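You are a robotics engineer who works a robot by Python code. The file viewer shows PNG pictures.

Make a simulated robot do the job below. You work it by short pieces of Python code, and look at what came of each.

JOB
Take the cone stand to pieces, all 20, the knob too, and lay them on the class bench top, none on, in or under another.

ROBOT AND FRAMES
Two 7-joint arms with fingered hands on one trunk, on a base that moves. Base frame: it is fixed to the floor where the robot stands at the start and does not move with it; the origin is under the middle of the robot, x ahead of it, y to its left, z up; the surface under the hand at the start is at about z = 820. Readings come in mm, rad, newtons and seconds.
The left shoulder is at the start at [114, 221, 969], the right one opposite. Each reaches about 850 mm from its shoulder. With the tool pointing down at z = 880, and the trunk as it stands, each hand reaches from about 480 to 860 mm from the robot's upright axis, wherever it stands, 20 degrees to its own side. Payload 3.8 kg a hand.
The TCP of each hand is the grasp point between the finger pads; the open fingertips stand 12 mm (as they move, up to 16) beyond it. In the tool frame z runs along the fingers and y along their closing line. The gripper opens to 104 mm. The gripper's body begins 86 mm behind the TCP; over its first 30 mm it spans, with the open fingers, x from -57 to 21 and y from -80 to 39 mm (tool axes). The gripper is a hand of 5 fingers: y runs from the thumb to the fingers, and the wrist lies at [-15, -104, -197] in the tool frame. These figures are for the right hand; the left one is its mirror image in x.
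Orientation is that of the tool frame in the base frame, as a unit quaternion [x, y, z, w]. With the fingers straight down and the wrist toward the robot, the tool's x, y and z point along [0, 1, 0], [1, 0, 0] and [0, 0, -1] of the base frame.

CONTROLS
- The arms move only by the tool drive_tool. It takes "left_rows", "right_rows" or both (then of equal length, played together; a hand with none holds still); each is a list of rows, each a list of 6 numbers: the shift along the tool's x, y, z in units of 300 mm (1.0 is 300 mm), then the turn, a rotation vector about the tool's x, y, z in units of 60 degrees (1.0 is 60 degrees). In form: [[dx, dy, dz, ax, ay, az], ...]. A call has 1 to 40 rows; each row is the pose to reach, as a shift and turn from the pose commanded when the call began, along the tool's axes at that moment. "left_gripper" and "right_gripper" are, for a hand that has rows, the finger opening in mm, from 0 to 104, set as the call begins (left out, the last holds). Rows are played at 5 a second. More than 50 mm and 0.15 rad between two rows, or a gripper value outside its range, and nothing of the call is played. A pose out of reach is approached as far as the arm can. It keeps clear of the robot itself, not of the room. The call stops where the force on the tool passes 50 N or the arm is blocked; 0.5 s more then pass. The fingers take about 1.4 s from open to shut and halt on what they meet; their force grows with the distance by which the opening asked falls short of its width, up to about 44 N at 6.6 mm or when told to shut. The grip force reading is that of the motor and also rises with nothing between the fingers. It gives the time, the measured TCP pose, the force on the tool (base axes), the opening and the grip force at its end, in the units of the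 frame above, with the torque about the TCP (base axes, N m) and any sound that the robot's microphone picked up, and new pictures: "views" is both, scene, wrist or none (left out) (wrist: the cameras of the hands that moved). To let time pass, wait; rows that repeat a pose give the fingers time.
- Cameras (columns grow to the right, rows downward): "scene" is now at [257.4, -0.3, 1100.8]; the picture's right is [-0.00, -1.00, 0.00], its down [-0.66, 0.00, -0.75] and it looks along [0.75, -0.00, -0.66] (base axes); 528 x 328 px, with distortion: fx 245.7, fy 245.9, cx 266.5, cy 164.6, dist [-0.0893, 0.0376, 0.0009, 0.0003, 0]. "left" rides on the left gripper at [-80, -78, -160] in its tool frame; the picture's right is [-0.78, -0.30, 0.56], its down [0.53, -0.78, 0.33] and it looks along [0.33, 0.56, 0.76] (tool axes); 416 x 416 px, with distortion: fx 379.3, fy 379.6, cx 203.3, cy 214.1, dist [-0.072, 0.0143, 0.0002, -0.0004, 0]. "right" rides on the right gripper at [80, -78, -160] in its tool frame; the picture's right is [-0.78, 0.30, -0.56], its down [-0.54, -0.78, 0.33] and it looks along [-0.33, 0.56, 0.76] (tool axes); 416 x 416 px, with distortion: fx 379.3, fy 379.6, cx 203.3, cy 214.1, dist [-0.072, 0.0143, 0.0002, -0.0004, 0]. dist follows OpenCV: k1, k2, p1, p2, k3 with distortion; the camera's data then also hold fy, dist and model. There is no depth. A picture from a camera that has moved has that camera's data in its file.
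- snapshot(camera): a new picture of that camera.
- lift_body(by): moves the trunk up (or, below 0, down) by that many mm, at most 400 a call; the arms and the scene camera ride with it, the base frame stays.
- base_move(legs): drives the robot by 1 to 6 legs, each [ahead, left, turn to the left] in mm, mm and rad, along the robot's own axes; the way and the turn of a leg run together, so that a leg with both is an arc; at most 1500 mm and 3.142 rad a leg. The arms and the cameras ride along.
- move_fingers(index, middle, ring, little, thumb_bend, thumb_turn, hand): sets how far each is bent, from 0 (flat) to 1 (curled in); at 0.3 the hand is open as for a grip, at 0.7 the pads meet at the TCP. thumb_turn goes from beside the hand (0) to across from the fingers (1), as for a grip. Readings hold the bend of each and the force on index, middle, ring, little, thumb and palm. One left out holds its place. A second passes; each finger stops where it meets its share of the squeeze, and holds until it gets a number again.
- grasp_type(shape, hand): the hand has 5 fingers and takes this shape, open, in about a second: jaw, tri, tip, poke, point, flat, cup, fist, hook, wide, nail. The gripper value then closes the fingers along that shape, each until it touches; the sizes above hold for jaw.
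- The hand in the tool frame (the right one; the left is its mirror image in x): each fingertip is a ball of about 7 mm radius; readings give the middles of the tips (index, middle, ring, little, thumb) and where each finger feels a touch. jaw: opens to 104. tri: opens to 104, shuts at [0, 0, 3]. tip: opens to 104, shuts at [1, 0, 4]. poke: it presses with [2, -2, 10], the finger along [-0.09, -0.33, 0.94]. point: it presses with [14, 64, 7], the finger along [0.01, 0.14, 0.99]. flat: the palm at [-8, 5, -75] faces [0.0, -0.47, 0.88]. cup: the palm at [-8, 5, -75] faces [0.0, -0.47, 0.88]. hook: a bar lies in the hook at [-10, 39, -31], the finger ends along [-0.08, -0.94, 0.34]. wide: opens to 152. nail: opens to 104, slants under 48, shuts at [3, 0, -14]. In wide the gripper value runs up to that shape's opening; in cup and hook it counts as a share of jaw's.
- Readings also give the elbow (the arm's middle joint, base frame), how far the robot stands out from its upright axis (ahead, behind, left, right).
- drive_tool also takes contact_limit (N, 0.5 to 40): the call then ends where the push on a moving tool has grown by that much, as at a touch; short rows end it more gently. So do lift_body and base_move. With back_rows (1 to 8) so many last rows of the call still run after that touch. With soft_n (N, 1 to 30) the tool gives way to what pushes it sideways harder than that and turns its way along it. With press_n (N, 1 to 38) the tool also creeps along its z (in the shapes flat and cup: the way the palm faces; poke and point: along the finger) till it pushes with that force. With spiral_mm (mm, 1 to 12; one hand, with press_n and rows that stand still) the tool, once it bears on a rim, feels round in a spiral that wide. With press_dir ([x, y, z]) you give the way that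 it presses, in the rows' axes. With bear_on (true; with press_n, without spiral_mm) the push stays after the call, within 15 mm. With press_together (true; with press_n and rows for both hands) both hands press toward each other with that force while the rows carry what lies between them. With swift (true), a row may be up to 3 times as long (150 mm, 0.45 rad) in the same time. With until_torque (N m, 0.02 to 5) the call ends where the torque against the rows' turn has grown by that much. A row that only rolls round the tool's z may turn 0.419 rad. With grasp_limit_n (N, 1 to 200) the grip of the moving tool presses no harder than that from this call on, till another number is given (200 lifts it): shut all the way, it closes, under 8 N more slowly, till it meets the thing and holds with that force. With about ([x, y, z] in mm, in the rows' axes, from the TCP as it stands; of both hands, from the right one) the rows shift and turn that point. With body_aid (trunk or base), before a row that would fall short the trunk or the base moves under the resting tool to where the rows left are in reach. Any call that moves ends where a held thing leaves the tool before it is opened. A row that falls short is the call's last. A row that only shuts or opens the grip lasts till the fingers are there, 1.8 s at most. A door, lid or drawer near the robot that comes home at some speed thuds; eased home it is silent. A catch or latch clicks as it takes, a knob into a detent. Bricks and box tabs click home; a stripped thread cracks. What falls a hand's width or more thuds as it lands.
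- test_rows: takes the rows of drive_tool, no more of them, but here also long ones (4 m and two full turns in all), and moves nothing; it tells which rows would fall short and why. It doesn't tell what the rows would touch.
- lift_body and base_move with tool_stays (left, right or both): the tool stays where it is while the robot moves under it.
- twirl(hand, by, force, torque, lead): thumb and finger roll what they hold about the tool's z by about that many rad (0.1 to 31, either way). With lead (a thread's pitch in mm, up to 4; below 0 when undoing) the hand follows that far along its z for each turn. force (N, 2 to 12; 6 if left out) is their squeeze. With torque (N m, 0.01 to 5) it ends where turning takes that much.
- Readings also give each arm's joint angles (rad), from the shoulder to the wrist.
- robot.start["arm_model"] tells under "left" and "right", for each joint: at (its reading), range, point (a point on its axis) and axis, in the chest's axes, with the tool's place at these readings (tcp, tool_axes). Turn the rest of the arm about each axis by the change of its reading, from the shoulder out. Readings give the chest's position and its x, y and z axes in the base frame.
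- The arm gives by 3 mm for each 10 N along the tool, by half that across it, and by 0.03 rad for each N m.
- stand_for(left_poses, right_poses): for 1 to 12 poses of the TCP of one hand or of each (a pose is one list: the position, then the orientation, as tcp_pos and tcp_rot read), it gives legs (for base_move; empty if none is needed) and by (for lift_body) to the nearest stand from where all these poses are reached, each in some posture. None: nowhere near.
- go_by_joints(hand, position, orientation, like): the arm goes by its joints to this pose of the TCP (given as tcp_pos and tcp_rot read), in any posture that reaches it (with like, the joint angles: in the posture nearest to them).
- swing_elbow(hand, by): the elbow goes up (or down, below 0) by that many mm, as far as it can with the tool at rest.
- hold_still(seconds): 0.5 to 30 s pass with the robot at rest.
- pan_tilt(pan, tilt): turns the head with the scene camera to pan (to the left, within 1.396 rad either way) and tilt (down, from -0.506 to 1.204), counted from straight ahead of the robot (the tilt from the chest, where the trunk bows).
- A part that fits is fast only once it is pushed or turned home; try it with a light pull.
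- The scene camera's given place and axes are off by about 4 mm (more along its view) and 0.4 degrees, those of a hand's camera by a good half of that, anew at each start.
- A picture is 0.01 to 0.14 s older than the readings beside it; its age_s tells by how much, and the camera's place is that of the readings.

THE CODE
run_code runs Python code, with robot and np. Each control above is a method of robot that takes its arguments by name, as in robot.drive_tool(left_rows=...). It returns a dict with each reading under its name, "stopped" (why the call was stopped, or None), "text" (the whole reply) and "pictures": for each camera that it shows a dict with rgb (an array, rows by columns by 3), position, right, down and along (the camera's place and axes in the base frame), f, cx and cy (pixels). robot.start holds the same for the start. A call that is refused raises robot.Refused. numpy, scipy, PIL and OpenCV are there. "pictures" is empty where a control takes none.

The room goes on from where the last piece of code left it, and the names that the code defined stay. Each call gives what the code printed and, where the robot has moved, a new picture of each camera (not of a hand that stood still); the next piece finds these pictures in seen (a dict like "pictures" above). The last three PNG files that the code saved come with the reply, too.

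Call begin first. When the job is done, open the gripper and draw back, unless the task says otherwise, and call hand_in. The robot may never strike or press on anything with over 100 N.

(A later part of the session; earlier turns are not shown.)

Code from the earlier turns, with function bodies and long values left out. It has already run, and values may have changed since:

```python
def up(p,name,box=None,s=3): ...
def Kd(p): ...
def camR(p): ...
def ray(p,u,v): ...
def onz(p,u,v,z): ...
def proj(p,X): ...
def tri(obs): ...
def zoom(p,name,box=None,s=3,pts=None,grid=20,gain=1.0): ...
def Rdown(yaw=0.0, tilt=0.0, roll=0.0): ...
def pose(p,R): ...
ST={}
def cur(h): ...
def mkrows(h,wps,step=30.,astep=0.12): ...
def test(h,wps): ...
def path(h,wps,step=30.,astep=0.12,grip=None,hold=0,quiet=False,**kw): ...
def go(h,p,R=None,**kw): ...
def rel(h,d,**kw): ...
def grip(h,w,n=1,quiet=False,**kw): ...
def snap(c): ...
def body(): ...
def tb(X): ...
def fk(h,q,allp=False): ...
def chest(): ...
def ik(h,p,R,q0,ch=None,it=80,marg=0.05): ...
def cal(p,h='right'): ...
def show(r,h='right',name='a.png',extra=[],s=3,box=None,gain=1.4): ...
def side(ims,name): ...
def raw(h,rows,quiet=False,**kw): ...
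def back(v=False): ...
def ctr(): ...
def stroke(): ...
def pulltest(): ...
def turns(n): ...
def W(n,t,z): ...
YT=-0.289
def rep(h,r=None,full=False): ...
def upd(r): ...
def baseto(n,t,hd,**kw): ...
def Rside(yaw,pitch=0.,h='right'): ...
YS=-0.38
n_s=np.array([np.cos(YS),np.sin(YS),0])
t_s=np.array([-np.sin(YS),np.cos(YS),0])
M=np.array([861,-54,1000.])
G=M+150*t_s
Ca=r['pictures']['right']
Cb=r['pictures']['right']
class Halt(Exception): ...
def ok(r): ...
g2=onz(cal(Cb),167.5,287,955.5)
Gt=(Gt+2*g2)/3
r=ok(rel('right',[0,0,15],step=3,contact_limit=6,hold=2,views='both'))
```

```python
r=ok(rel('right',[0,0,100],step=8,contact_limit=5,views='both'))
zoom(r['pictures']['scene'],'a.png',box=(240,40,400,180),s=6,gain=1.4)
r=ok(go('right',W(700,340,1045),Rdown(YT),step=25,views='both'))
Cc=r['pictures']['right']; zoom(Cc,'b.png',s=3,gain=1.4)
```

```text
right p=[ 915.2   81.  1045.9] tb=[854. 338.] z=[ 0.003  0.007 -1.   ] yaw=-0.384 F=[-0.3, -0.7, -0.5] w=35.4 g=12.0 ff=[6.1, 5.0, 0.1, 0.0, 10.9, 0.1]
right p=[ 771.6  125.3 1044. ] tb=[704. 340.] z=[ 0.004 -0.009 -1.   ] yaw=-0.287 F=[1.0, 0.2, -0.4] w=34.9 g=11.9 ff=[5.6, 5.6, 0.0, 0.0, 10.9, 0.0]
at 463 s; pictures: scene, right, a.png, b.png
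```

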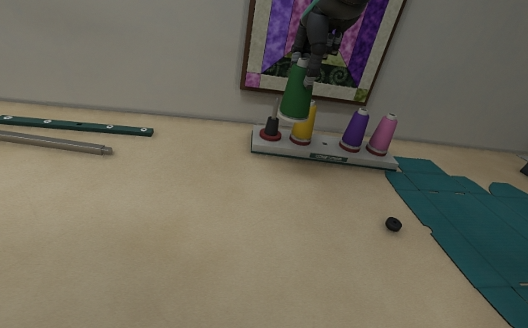

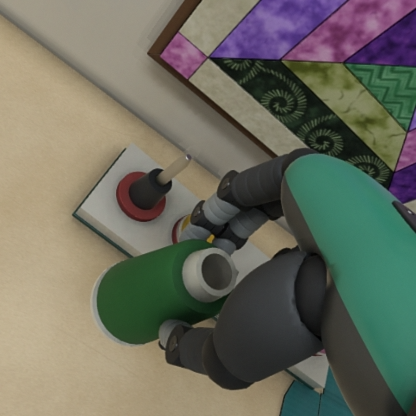

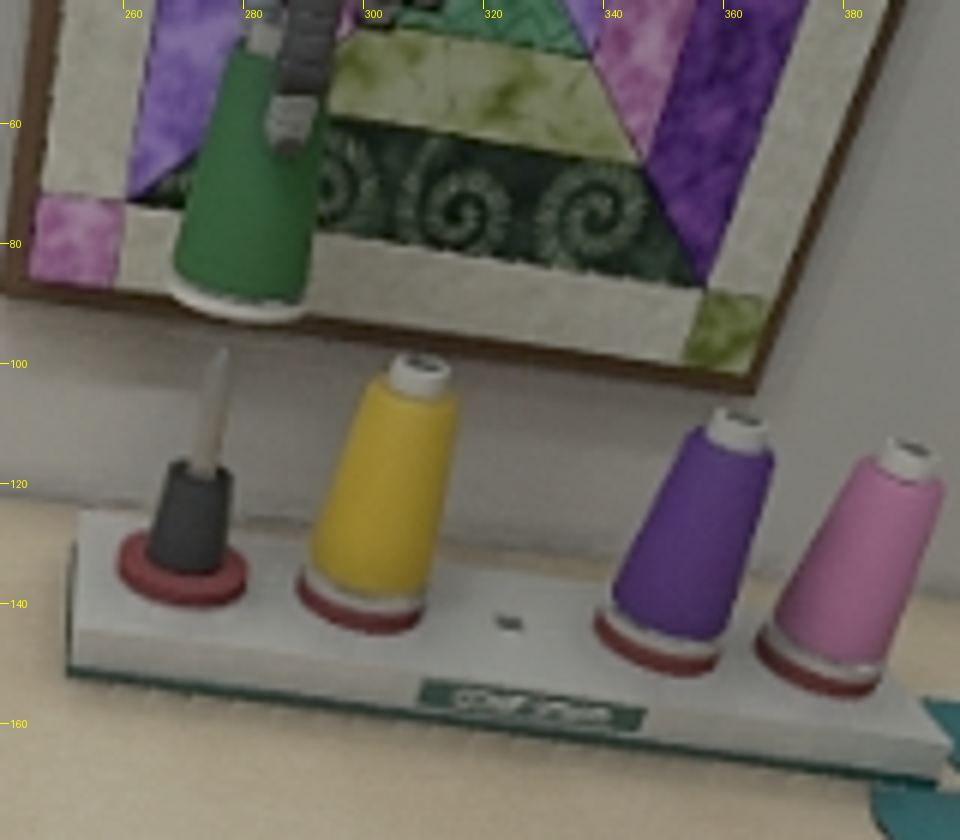

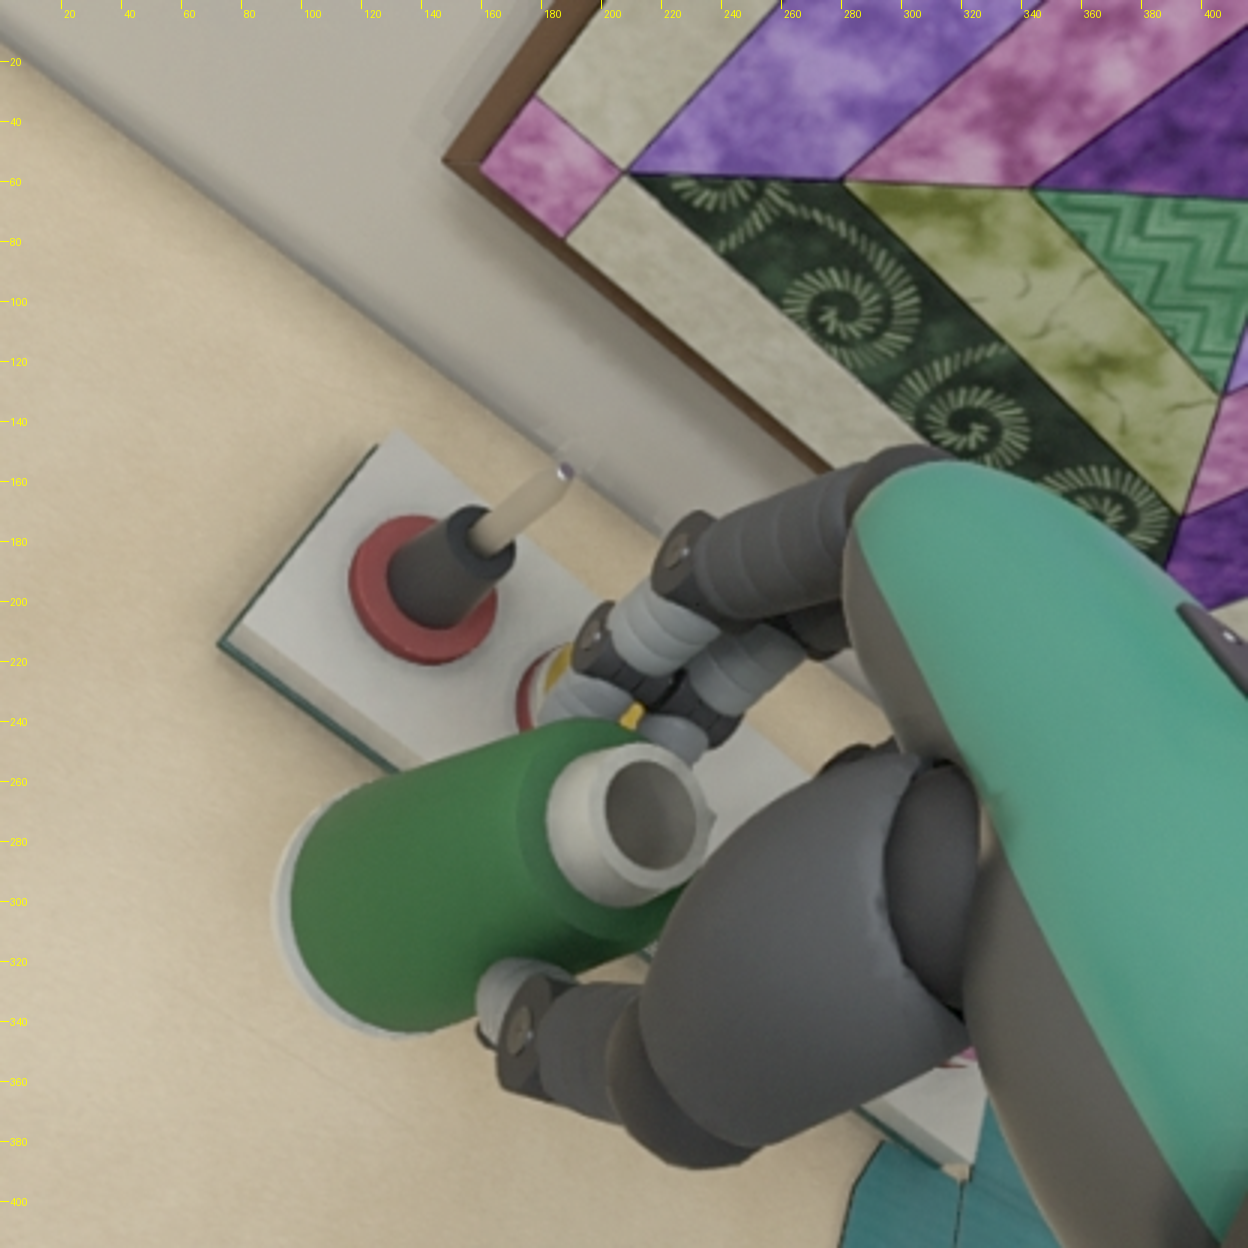

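```python
def lift_clear(h,dz,step=12,views='wrist'):
    z1=cur(h)[0][2]+dz
    for i in range(3):
        r=rel(h,[0,0,z1-cur(h)[0][2]],step=step,views=views,quiet=True)
        if not r['stopped']: break
    return r
def setdown(n,t,zc,yaw=YT,lim=2.5,above=14):
    tg=W(n,t,0); z0=cur('right')[0][2]
    ok(path('right',[(tg+[0,0,max(min(z0,zc+120),zc+above)],Rdown(yaw)),(tg+[0,0,zc+above+10],None)],step=30,quiet=True))
    ok(go('right',tg+[0,0,zc+above],Rdown(yaw),step=10,quiet=True))
    r=rel('right',[0,0,-above-8],step=2,contact_limit=lim,views='both'); return r
r=baseto(55,1000,0.055); ok(r)
r=setdown(675,950,898)
zoom(r['pictures']['scene'],'a.png',box=(130,60,390,260),s=4,gain=1.3)
```

```text
base [ 48. 994.] 0.07 None
right p=[918.8 718.3 891.7] tb=[676. 950.] z=[-0.006  0.005 -1.   ] yaw=-0.288 F=[0.8, 0.0, 0.1] w=34.7 g=11.3 ff=[6.0, 5.2, 0.0, 0.0, 10.9, 0.1] STOPPED: stopped in row 11 (right hand): the force on the tool changed by as much as was asked; the commanded pose now
at 472 s; pictures: scene, right, left, a.png
```

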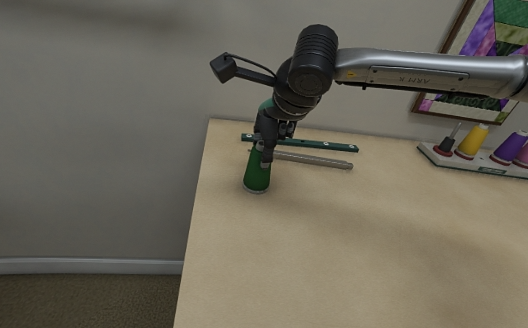

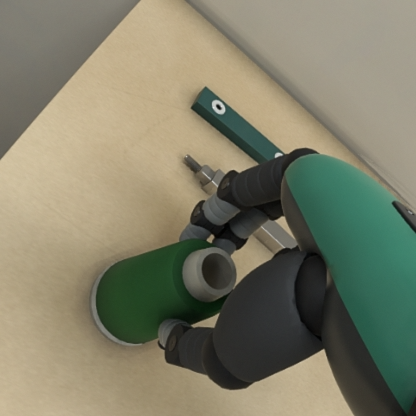

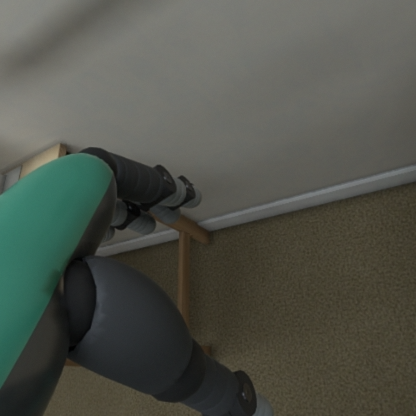

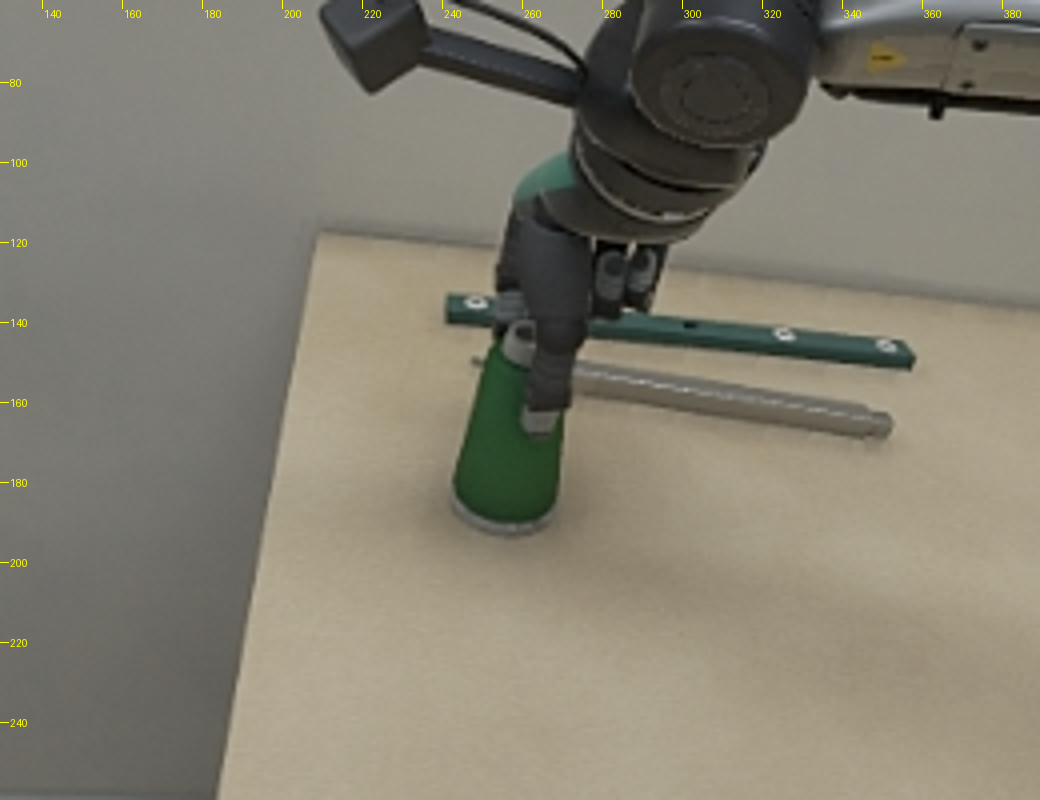

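```python
def release(w,dz=70):
    grip('right',w,n=2,quiet=True); r=lift_clear('right',dz); return r
def station(k): # k=0..3 from the left
    return np.array([861,-54,0.])+[148.5,68.5,-68.5,-148.5][k]*t_s
def hover_cone(k):
    ok(go('right',W(700,tb(cur('right')[0])[1],1010),Rdown(YT),quiet=True))
    ok(baseto(58,tb(station(k))[1]+130,0.055))
    r=ok(go('right',station(k)+[0,0,990],Rdown(YS),grip=70,views='both'))
    show(r,extra=[station(k)+[0,0,955.5]],box=(60,180,280,400),s=4); return r['pictures']['right']
r=release(65); zoom(r['pictures']['right'],'b.png',s=1.5)
Cy=hover_cone(1)
```

```text
base [ 72. 369.] 0.073 None
right p=[884.8   9.4 989.7] tb=[845. 261.] z=[-0.002  0.003 -1.   ] yaw=-0.380 F=[-0.4, 0.6, -0.2] w=69.0 g=0.0 ff=[0.1, 0.1, 0.0, 0.0, 0.0, 0.1]
at 482 s; pictures: scene, right, left, b.png, a.png
```

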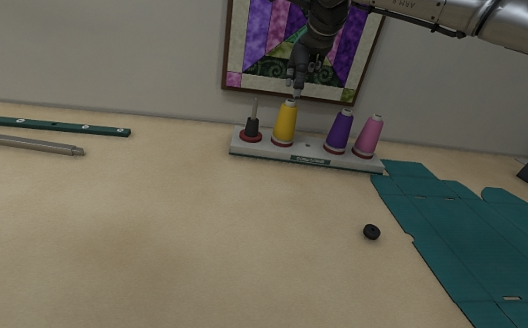

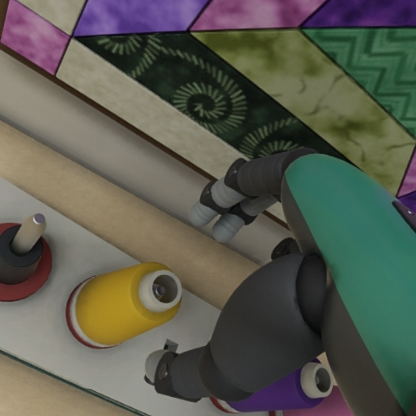

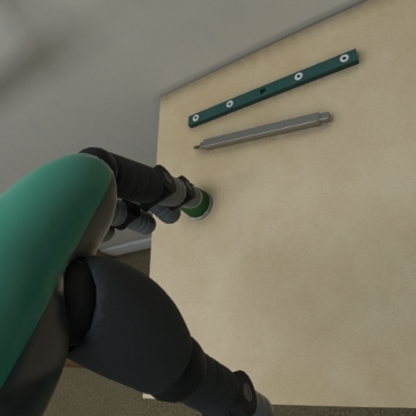

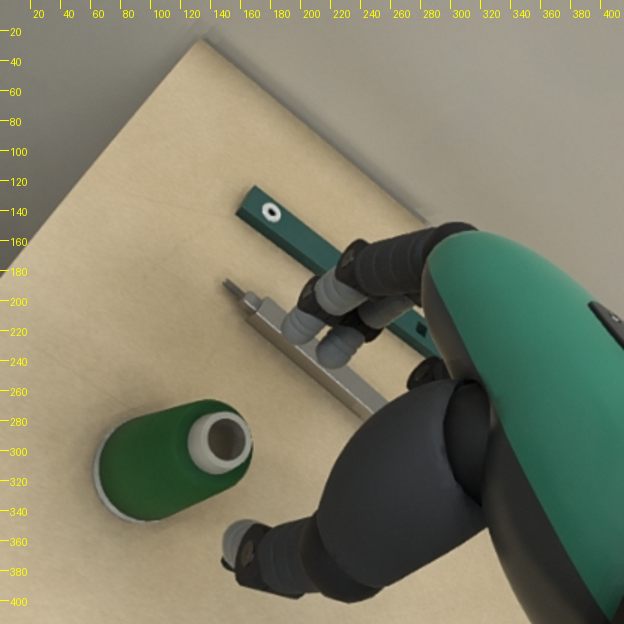

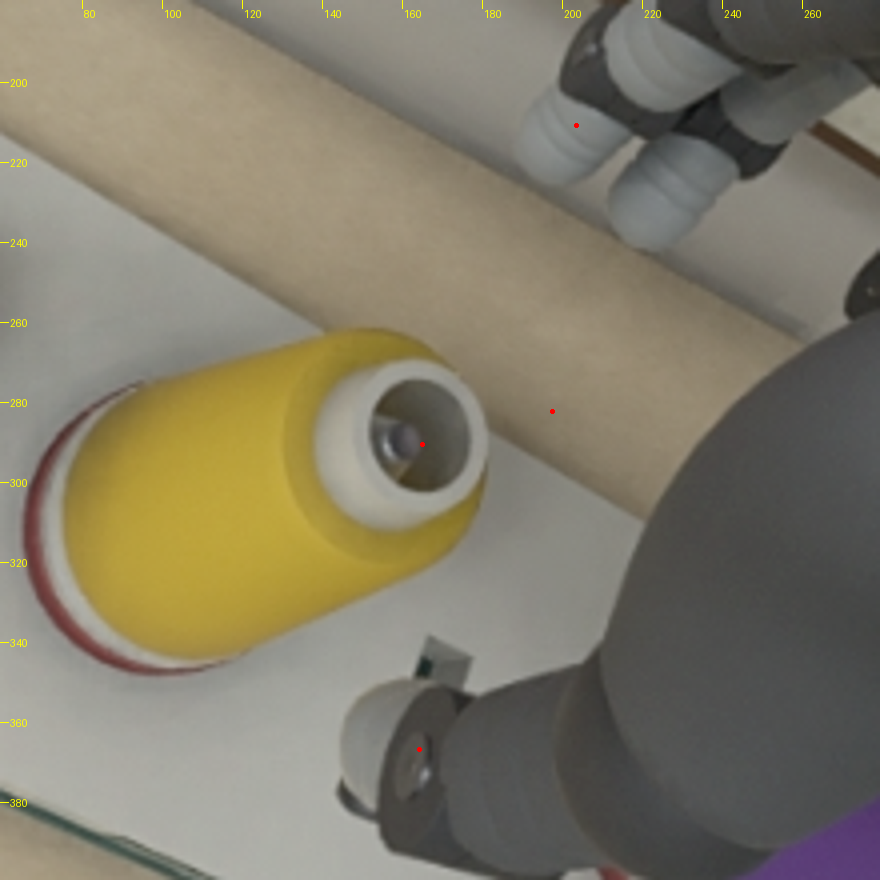

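```python
def baseto2(n,t,hd=0.055):
    # keep a margin on the long way, then trim
    x,y,h=ST['robot x, y, heading']; t0_=tb(np.array([x,y,0]))[1]
    r=baseto(n-(10 if abs(t-t0_)>250 else 0),t,hd)
    if r is not None: ok(r)
    return r
def pick_cone(c):
    ok(go('right',[c[0],c[1],929],Rdown(YS),step=8,contact_limit=4,quiet=True))
    r=grip('right',0,n=3,grasp_limit_n=12)
    if not 30<ST['right_width']<40: raise Halt('width')
    ok(rel('right',[0,0,15],step=3,contact_limit=6,quiet=True))
    r=ok(rel('right',[0,0,102],step=8,contact_limit=5,views='scene'))
    zoom(r['pictures']['scene'],'a.png',box=(220,30,400,180),s=4,gain=1.4)
    ok(go('right',W(700,tb(cur('right')[0])[1]+20,1045),Rdown(YT),step=25,quiet=True))
c=onz(cal(Cy),164.6,288,955.5); print(c,station(1))
pick_cone((c+station(1))/2)
baseto2(58,920)
r=setdown(675,860,892,above=10)
zoom(r['pictures']['scene'],'b.png',box=(130,60,390,260),s=4,gain=1.3)
```

```text
[887.968   9.989 955.5  ] [886.408   9.614   0.   ]
right p=[887.7  10.2 930.8] tb=[848. 263.] z=[ 0.002  0.001 -1.   ] yaw=-0.380 F=[0.1, -0.4, 0.4] w=36.1 g=12.4 ff=[5.1, 5.8, 0.0, 0.1, 10.6, 0.0]
right p=[ 888.1   12.3 1045.9] tb=[848. 265.] z=[ 0.002  0.001 -1.   ] yaw=-0.380 F=[0.0, -0.2, 0.0] w=35.8 g=12.5 ff=[5.6, 5.3, 0.0, 0.1, 10.9, 0.1]
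right p=[ 752.4   70.1 1043.2] tb=[701. 282.] z=[ 0.009 -0.008 -1.   ] yaw=-0.291 F=[0.8, 0.1, 0.5] w=12.9 g=0.0 ff=[0.0, 0.0, 0.1, 0.0, 0.1, 0.0] STOPPED: stopped in row 6 (right hand): the held thing left the tool; the commanded pose is now the measured one | heard: thud
Traceback (most recent call last):
  File "code45", line 17, in <module>
    pick_cone((c+station(1))/2)
    ~~~~~~~~~^^^^^^^^^^^^^^^^^^
  File "code45", line 15, in pick_cone
    ok(go('right',W(700,tb(cur('right')[0])[1]+20,1045),Rdown(YT),step=25,quiet=True))
    ~~^^^^^^^^^^^^^^^^^^^^^^^^^^^^^^^^^^^^^^^^^^^^^^^^^^^^^^^^^^^^^^^^^^^^^^^^^^^^^^^^
  File "code41", line 4, in ok
    if r.get('stopped'): raise Halt(r['stopped'])
                         ^^^^^^^^^^^^^^^^^^^^^^^^
Halt: stopped in row 6 (right hand): the held thing left the tool; the commanded pose is now the measured one
at 495 s; pictures: scene, right, a.png
```

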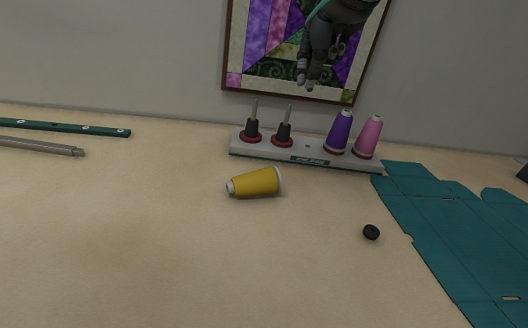

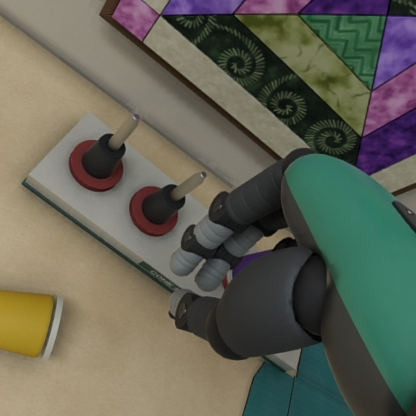

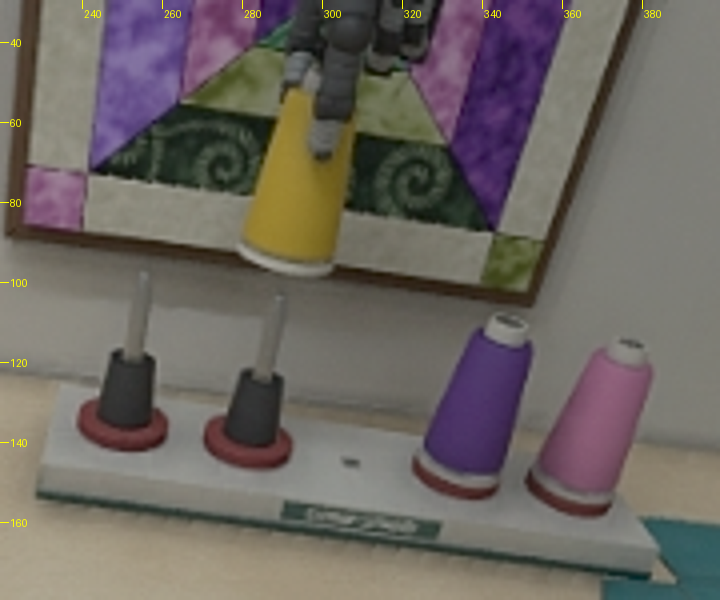

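```python
rep('right',full=True); print(ST['right_bend'])
s1=snap('scene'); r=upd(robot.hold_still(seconds=2)); s2=snap('scene')
side([zoom(s1,None,box=(205,85,305,210),s=6,gain=1.4),zoom(s2,None,box=(205,85,305,210),s=6,gain=1.4)],'a.png')
print(tb(onz(s2,230,188,833)),tb(onz(s2,280,180,845)))
```

```text
right p=[ 752.4   70.1 1043.2] tb=[701. 282.] z=[ 0.009 -0.008 -1.   ] yaw=-0.291 F=[0.8, 0.1, 0.5] w=12.9 g=0.0 ff=[0.0, 0.0, 0.1, 0.0, 0.1, 0.0]
   q [-0.049, 2.126, 0.857, 1.82, -1.518, 1.438, -2.142] elbow [394.7, -105.5, 1151.0] T [0.03, 0.0, -0.01] tips [[7.5, 14.5, 4.1], [-9.4, 14.1, 3.7], [-25.1, -6.4, -56.1], [-36.0, -7.7, -62.5], [0.4, -15.4, 2.8]] touch None
[0.64, 0.65, 0.95, 0.96, 0.65, 1.0]
[670. 394. 833.] [688. 294. 845.]
at 498 s; pictures: scene, right, a.png
```

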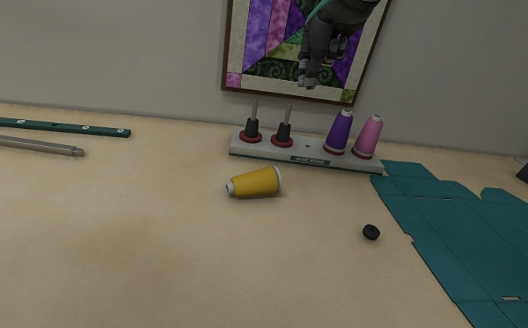

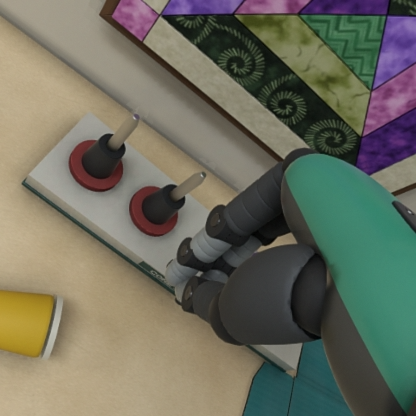

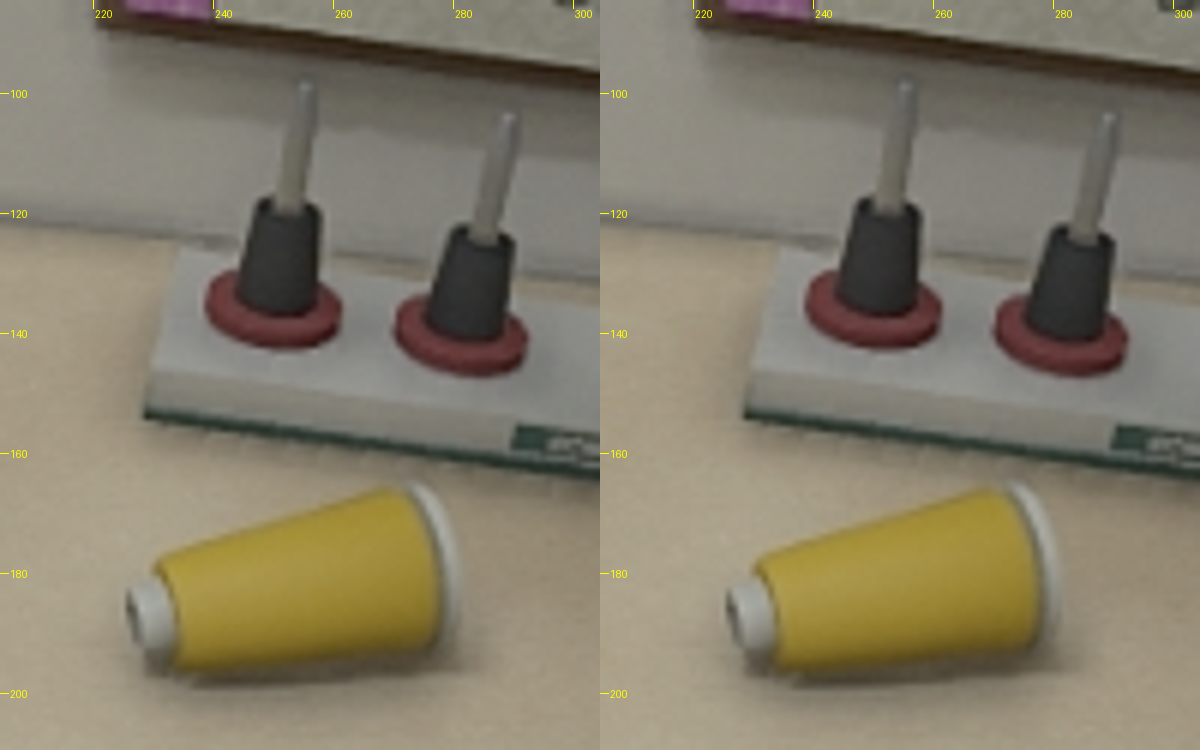

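```python
grip('right',80,quiet=True)
r=upd(robot.grasp_type(shape='jaw',hand='right'))
r=go('right',W(670,340,935),Rdown(YT+0.15),grip=80,views='both'); rep('right',full=True)
Ya=r['pictures']['right']; zoom(Ya,'a.png',s=3,gain=1.3)
```

```text
right p=[738.8 136.8 933.6] tb=[669. 342.] z=[ 0.006  0.002 -1.   ] yaw=-0.140 F=[0.2, 0.4, -0.4] w=80.1 g=0.1 ff=[0.0, 0.0, 0.0, 0.0, 0.0, 0.1]
right p=[738.8 136.8 933.6] tb=[669. 342.] z=[ 0.006  0.002 -1.   ] yaw=-0.140 F=[0.2, 0.4, -0.4] w=80.1 g=0.1 ff=[0.0, 0.0, 0.0, 0.0, 0.0, 0.1]
   q [-0.161, 2.105, 0.789, 2.094, -1.655, 1.227, -1.962] elbow [409.8, -107.0, 1132.6] T [-0.01, -0.01, -0.01] tips [[6.5, 47.1, 3.7], [-11.0, 46.7, 3.4], [-28.1, 48.1, -0.1], [-42.6, 49.0, -15.2], [0.1, -49.3, 1.8]] touch None
at 503 s; pictures: scene, right, a.png
```

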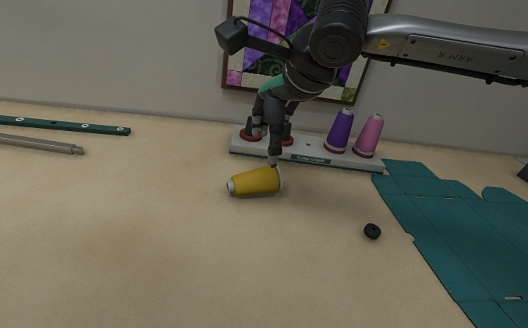

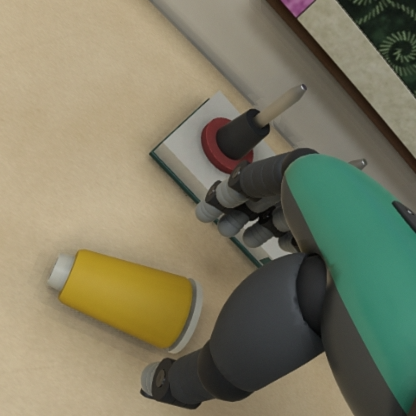

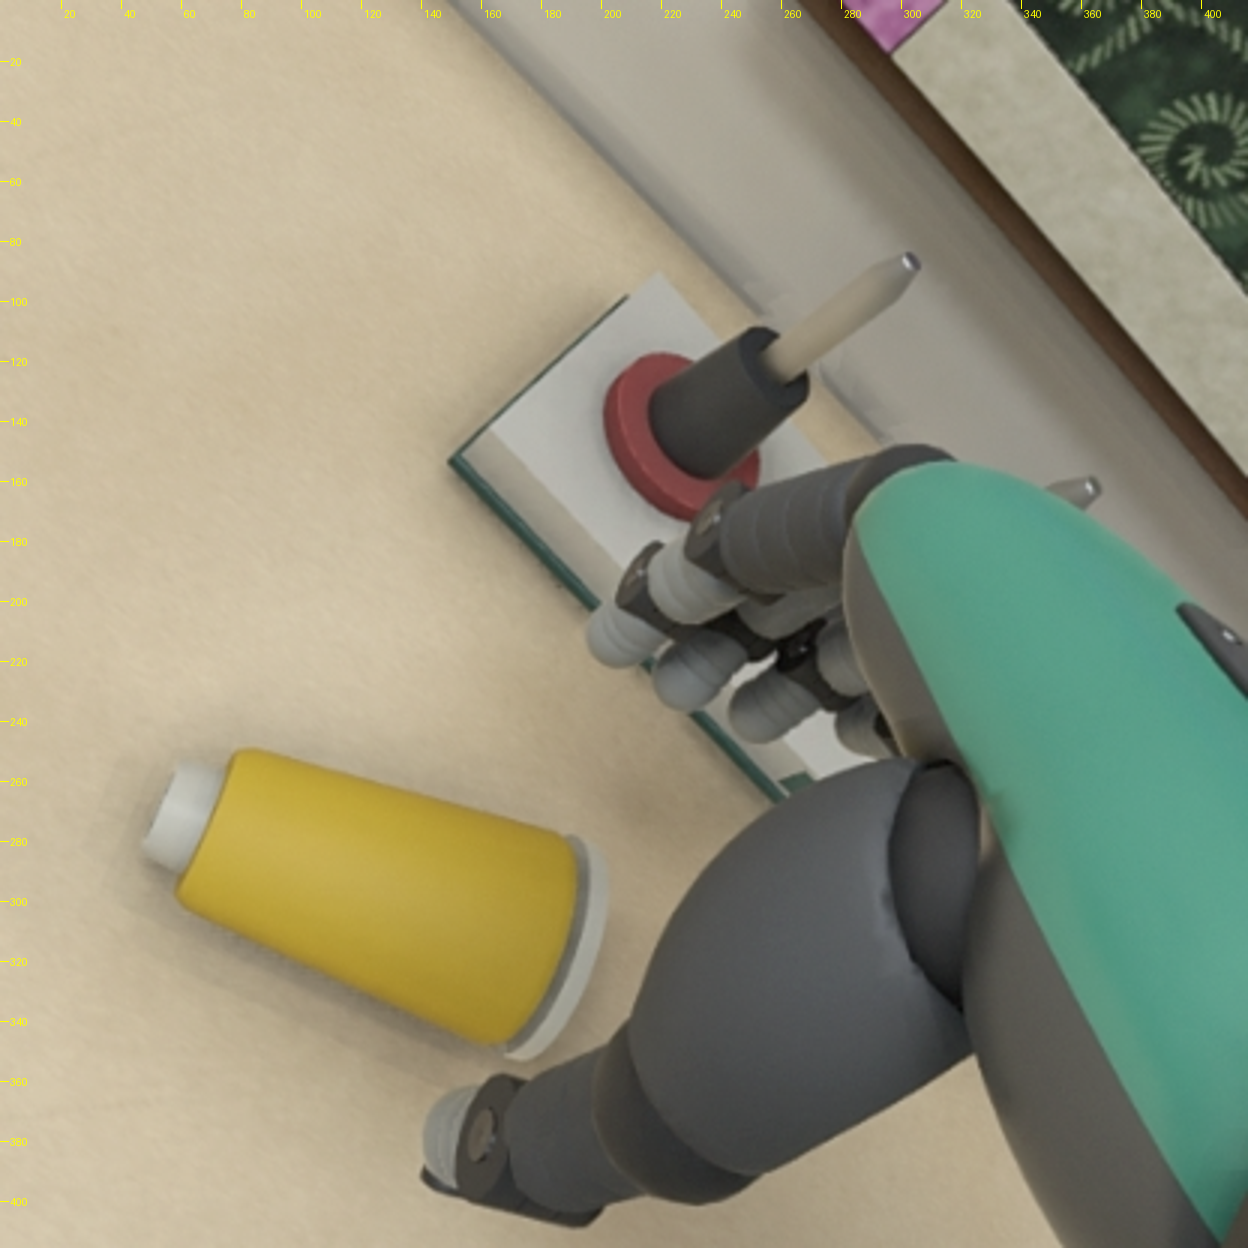

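```python
Yc=cal(Ya); ZT=818.5
top=onz(Yc,53.5,269.5,ZT+16); sh=onz(Yc,68.5,274,ZT+17.5); bot=onz(Yc,182,316,ZT+27.5)
print(top,sh,bot,np.linalg.norm(top-bot), np.linalg.norm(onz(Yc,193,279,ZT+27.5)-onz(Yc,172,353,ZT+27.5)))
ax=(top-bot)/np.linalg.norm(top-bot); print(ax)
print('pin0',tri([(Yc,303,86.5),(cal(Cc),188.3,156.5),(cal(Cy),38.5,218)]))
print('hold0',tri([(Yc,258,122),(cal(Cc),160.7,180.5)]), 'corner',tri([(Yc,219.5,90.5),(cal(Cc),132,142.5),(cal(Cb),85.5,226.5)]),tri([(Yc,162,142),(cal(Cc),81,206),(cal(Cb),12,353)]),tri([(Yc,148.5,153.5),(cal(Cc),71.5,214.5),(cal(Cb),3,354)]))
hd=ax.copy(); hd[2]=0; hd/=np.linalg.norm(hd); dn=np.array([0,0,-1.]); a=np.radians(23)
zt=dn*np.cos(a)-hd*np.sin(a); xt=hd*np.cos(a)+dn*np.sin(a); Rg=np.array([xt,np.cross(zt,xt),zt]).T
Pg=bot+64*ax; Pg=Pg+zt*((ZT+17-Pg[2])/zt[2]); print(Pg,Rg.T@(bot+64*ax-Pg), Rg.T@ax)
rp=np.arcsin(-(Rg.T@ax)[2]); print('rel pitch',rp)
print(test('right',[(Pg-60*zt,Rg),(Pg,None),(Pg+[0,0,90],None),(W(680,340,925),Rside(YT+0.3,rp)),(W(680,340,885),None)])['text'])
```

```text
[748.231 187.382 834.5  ] [748.56  177.305 836.   ] [745.892  90.696 846.   ] 97.39504987519541 58.440460183653364
[ 0.024  0.993 -0.118]
pin0 (array([918.364,  82.632, 946.505]), [array([-1.1,  0.2]), array([ 1.4, -0.4]), array([-0.9,  0.6])])
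hold0 (array([913.47 ,  85.156, 897.212]), [array([-0.4, -0.4]), array([0.5, 0.3])]) corner (array([984.395, 102.634, 844.764]), [array([-0.4,  0.5]), array([ 1.9, -0.3]), array([-2.2,  0.2])]) (array([884.005, 144.327, 844.243]), [array([0.7, 0.3]), array([1.2, 0.8]), array([-2.8, -0.8])]) (array([883.458, 146.526, 820.541]), [array([-0.3,  0.5]), array([ 1.6, -0.2]), array([-1.9,  0.1])])
[747.399 152.981 835.5  ] [ 0.    -0.    -3.197] [ 0.96  -0.    -0.279]
rel pitch 0.28307380924218406
every row is in reach
right fingertips at the last pose, as now bent (base frame): [[755.0, 84.0, 891.0], [750.0, 84.0, 875.0], [742.0, 83.0, 859.0], [723.0, 81.0, 850.0], [751.0, 180.0, 885.0]]
at 503 s; pictures: scene
```

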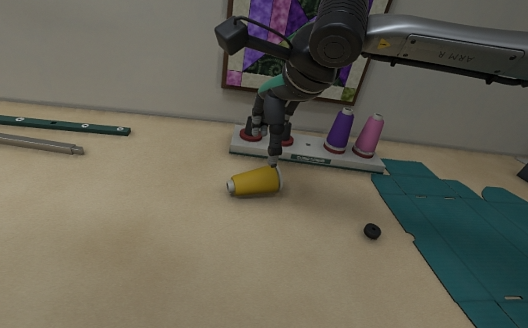

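```python
ok(go('right',Pg-60*zt,Rg,step=20,grip=72))
r=go('right',Pg,Rg,step=5,contact_limit=3,views='wrist'); show(r,s=2)
if r['stopped']: rel('right',[0,0,1.5])
r=grip('right',0,n=3,grasp_limit_n=16); rep('right',full=True)
r=rel('right',[0,0,12],step=4,hold=5,views='both'); rep('right',full=True); show(r,name='b.png',s=2)
```

```text
right p=[746.6 175.6 892.4] tb=[666. 381.] z=[-0.004 -0.393 -0.919] yaw=-0.019 F=[0.7, -0.5, -0.7] w=72.3 g=0.1 ff=[0.1, 0.0, 0.1, 0.0, 0.1, 0.0]
right p=[748.  152.3 836.3] tb=[674. 359.] z=[-0.02  -0.388 -0.921] yaw=-0.033 F=[0.1, 0.3, -0.4] w=72.3 g=0.1 ff=[0.0, 0.0, 0.0, 0.0, 0.0, 0.1]
right p=[748.3 152.2 836.5] tb=[674. 359.] z=[-0.02  -0.388 -0.921] yaw=-0.033 F=[-0.3, -0.4, -0.3] w=34.7 g=9.8 ff=[4.1, 1.9, 0.9, 0.1, 6.5, 0.1]
right p=[748.3 152.2 836.5] tb=[674. 359.] z=[-0.02  -0.388 -0.921] yaw=-0.033 F=[-0.3, -0.4, -0.3] w=34.7 g=9.8 ff=[4.1, 1.9, 0.9, 0.1, 6.5, 0.1]
   q [-0.548, 2.349, 0.883, 2.08, -1.974, 1.367, -1.892] elbow [489.4, -53.4, 1124.6] T [-0.04, 0.0, 0.03] tips [[6.3, 21.2, 4.0], [-11.2, 25.8, 3.7], [-28.3, 25.9, 0.4], [-43.0, 21.6, -12.6], [1.8, -29.0, 3.1]] touch [[4.5, 16.4, 3.1], [-11.5, 19.0, 1.3], [-28.2, 20.4, 1.3], None, [-1.2, -23.7, 0.0]]
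right p=[747.  152.9 847.3] tb=[672. 359.] z=[-0.017 -0.385 -0.923] yaw=-0.031 F=[0.0, 0.7, -1.3] w=32.6 g=15.9 ff=[8.5, 3.9, 1.7, 0.3, 13.9, 0.0]
right p=[747.  152.9 847.3] tb=[672. 359.] z=[-0.017 -0.385 -0.923] yaw=-0.031 F=[0.0, 0.7, -1.3] w=32.6 g=15.9 ff=[8.5, 3.9, 1.7, 0.3, 13.9, 0.0]
   q [-0.525, 2.351, 0.894, 2.073, -1.946, 1.375, -1.913] elbow [484.8, -55.4, 1130.6] T [0.01, 0.0, 0.0] tips [[5.2, 19.9, 3.8], [-10.6, 22.9, 3.7], [-27.4, 24.6, -0.3], [-42.3, 21.3, -12.0], [1.0, -28.2, 2.7]] touch [[5.1, 15.2, 3.2], [-11.9, 18.8, 1.6], [-26.4, 20.2, 0.0], None, [0.4, -24.3, 0.3]]
at 512 s; pictures: scene, right, a.png, b.png
```

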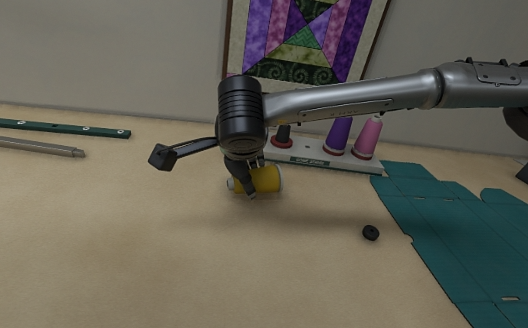

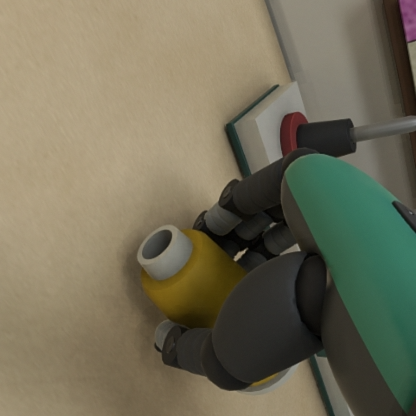

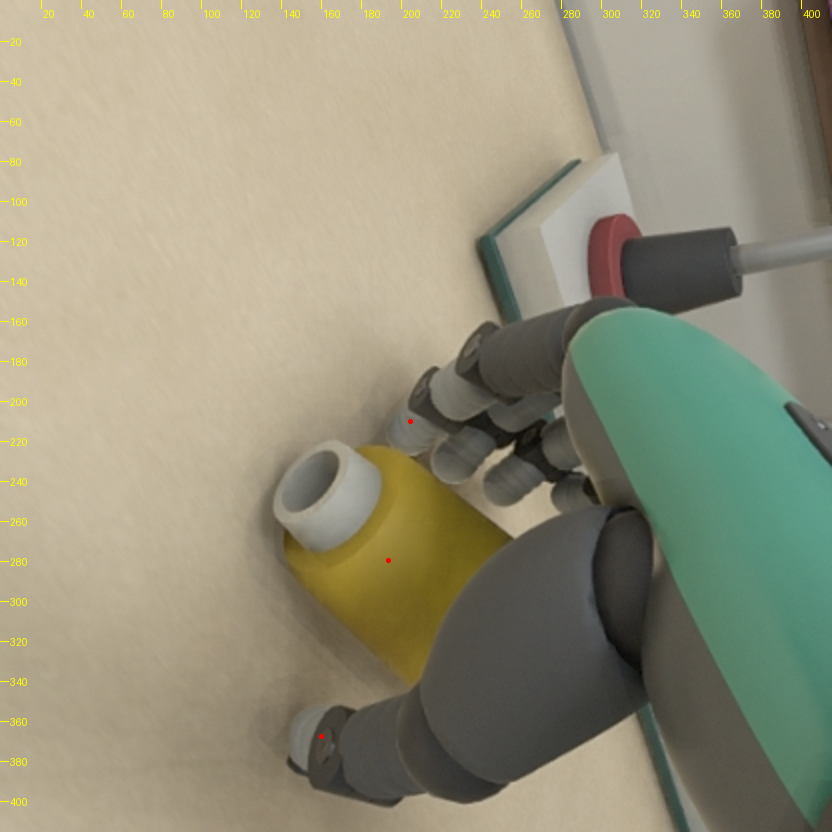

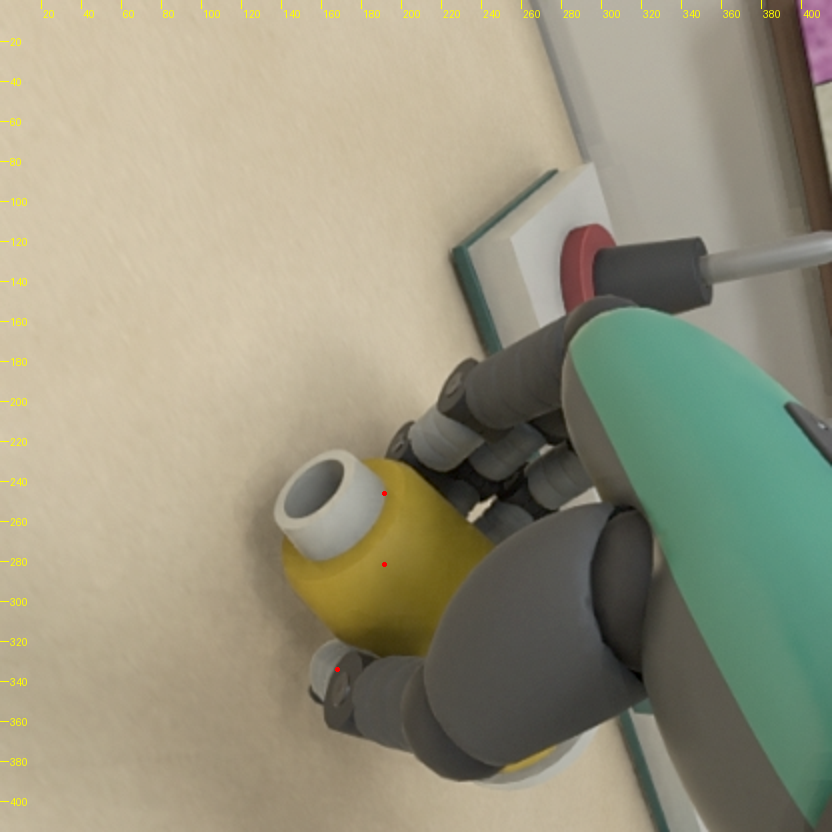

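```python
ok(rel('right',[0,0,45],step=10,quiet=True))
Ru=Rside(YT+0.3,rp)
r=ok(go('right',W(670,380,912),Ru,step=10,astep=0.07,views='both')); rep('right',full=True)
p,R=cur('right')
show(r,s=2); zoom(r['pictures']['scene'],'b.png',box=(150,90,350,240),s=5,gain=1.4)
```

```text
right p=[750.4 173.7 912.2] tb=[670. 380.] z=[ 0.958  0.016 -0.285] yaw=-1.553 F=[0.5, 0.6, -0.5] w=33.5 g=16.1 ff=[8.3, 3.8, 2.0, 1.0, 14.6, 0.1]
right p=[750.4 173.7 912.2] tb=[670. 380.] z=[ 0.958  0.016 -0.285] yaw=-1.553 F=[0.5, 0.6, -0.5] w=33.5 g=16.1 ff=[8.3, 3.8, 2.0, 1.0, 14.6, 0.1]
   q [-0.719, 2.498, 0.932, 2.313, -2.463, 2.005, 0.517] elbow [528.3, -17.8, 1105.2] T [0.03, -0.01, 0.01] tips [[6.2, 19.0, 3.1], [-10.9, 23.0, 2.9], [-27.8, 26.0, 0.3], [-43.1, 18.9, -12.7], [1.3, -27.5, 2.5]] touch [[4.7, 14.8, 1.8], [-12.3, 18.4, 1.7], [-27.9, 19.5, 0.1], [-42.2, 15.8, -8.9], [-2.0, -24.3, -1.0]]
at 520 s; pictures: scene, right, a.png, b.png
```

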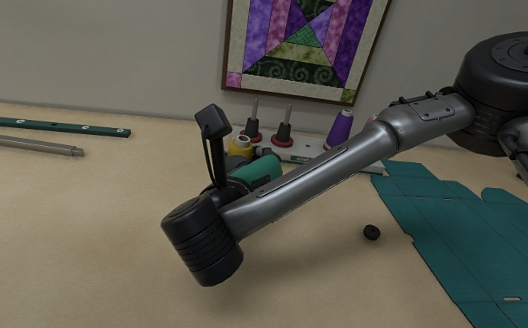

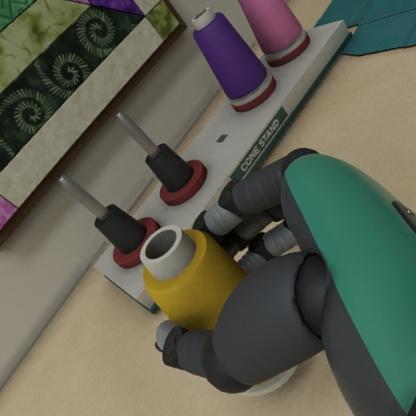

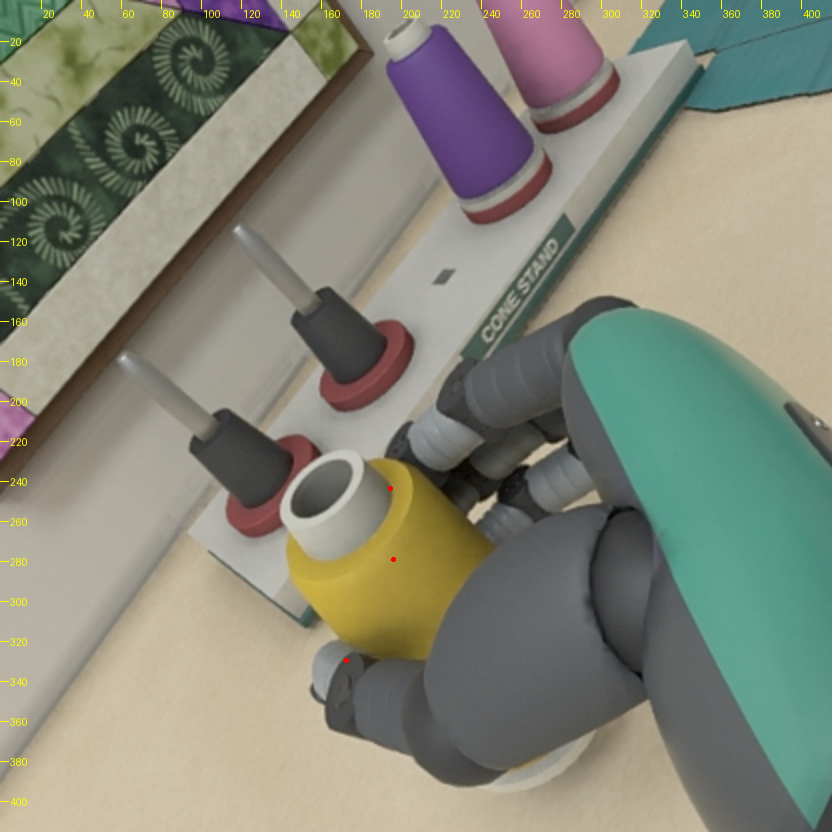

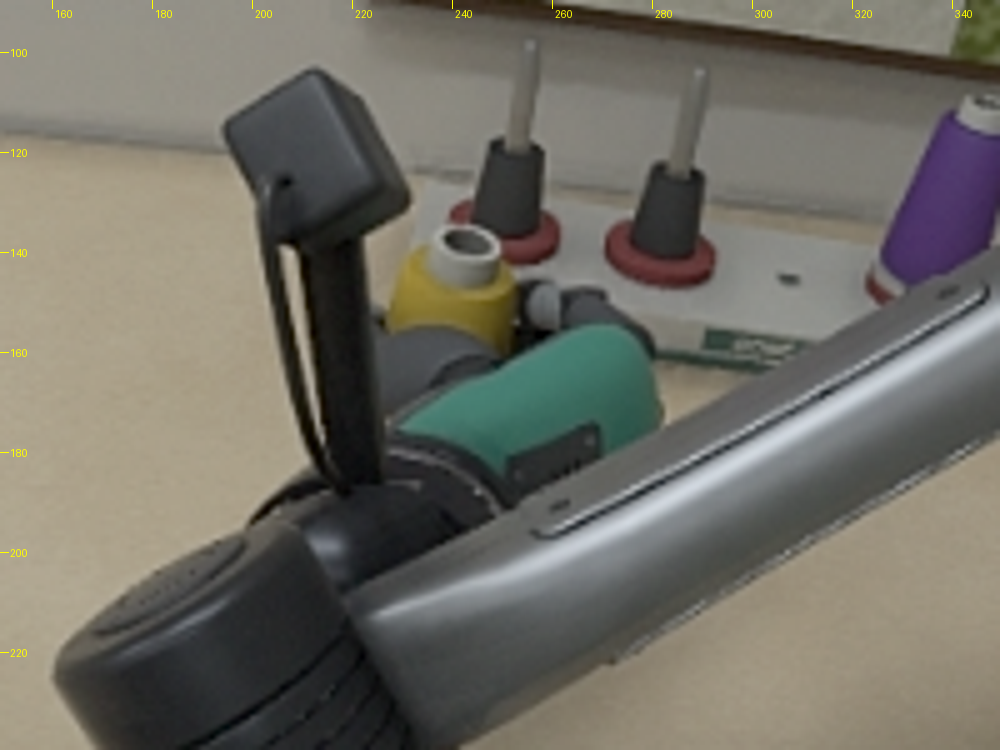

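```python
ok(baseto(45,805,0.073)); rep('right')
ok(go('right',W(675,850,900),Rside(YT+0.25,rp),step=10))
r=rel('right',[0,0,-24],step=2,contact_limit=2.5,views='both'); rep('right',full=True)
show(r,s=2); zoom(r['pictures']['scene'],'b.png',box=(110,90,330,260),s=5,gain=1.4)
```

```text
base [ 46. 795.] 0.072 stopped in leg 1: the held thing left the tool; the commanded pose is now the measured one
Traceback (most recent call last):
  File "code51", line 2, in <module>
    ok(baseto(45,805,0.073)); rep('right')
    ~~^^^^^^^^^^^^^^^^^^^^^^
  File "code41", line 4, in ok
    if r.get('stopped'): raise Halt(r['stopped'])
                         ^^^^^^^^^^^^^^^^^^^^^^^^
Halt: stopped in leg 1: the held thing left the tool; the commanded pose is now the measured one
at 524 s; pictures: scene, right, left
```

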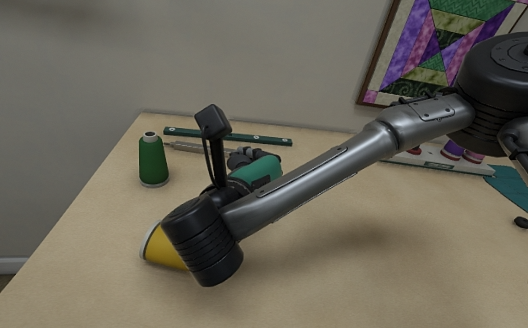

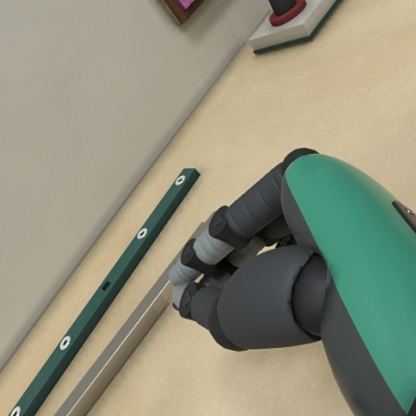

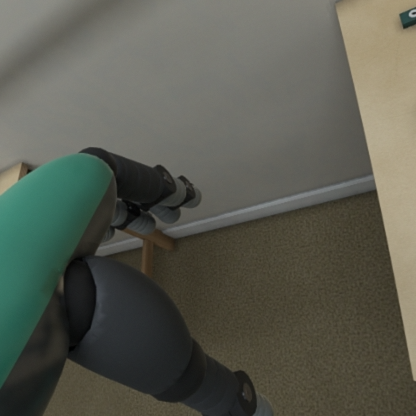

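```python
rep('right',full=True)
s1=snap('scene')
r=rel('right',[0,0,90],step=20,views='scene'); s2=r['pictures']['scene']
r=go('right',W(690,700,1020),Rdown(YT),grip=70,views='both'); s3=r['pictures']['scene']
side([zoom(s1,None,box=(110,190,260,310),s=3,gain=1.4),zoom(s2,None,box=(110,190,260,310),s=3,gain=1.4),zoom(s3,None,box=(110,190,260,310),s=3,gain=1.4)],'a.png')
```

```text
right p=[843.3 581.8 911.4] tb=[643. 798.] z=[ 0.958  0.006 -0.287] yaw=-1.563 F=[0.4, -0.7, -0.7] w=0.1 g=15.8 ff=[0.1, 0.1, 0.0, 0.1, 0.0, 0.1]
   q [-0.719, 2.498, 0.932, 2.313, -2.463, 2.005, 0.517] elbow [617.9, 395.4, 1105.5] T [0.0, -0.03, 0.01] tips [[5.9, 3.9, 4.0], [-10.9, 4.5, 3.4], [-27.9, 2.7, 0.3], [-42.4, 6.0, -12.3], [-0.5, -5.0, 3.4]] touch None
right p=[ 843.3  584.1 1002.5] tb=[642. 800.] z=[ 0.958  0.005 -0.287] yaw=-1.564 F=[0.2, -0.4, 0.5] w=0.1 g=16.2 ff=[0.1, 0.1, 0.1, 0.0, 0.0, 0.0]
right p=[ 861.3  472.6 1019.1] tb=[691. 699.] z=[-0.004  0.005 -1.   ] yaw=-0.282 F=[0.1, 0.7, -0.2] w=71.1 g=0.1 ff=[0.1, 0.0, 0.0, 0.0, 0.0, 0.0]
at 528 s; pictures: scene, right, a.png
```

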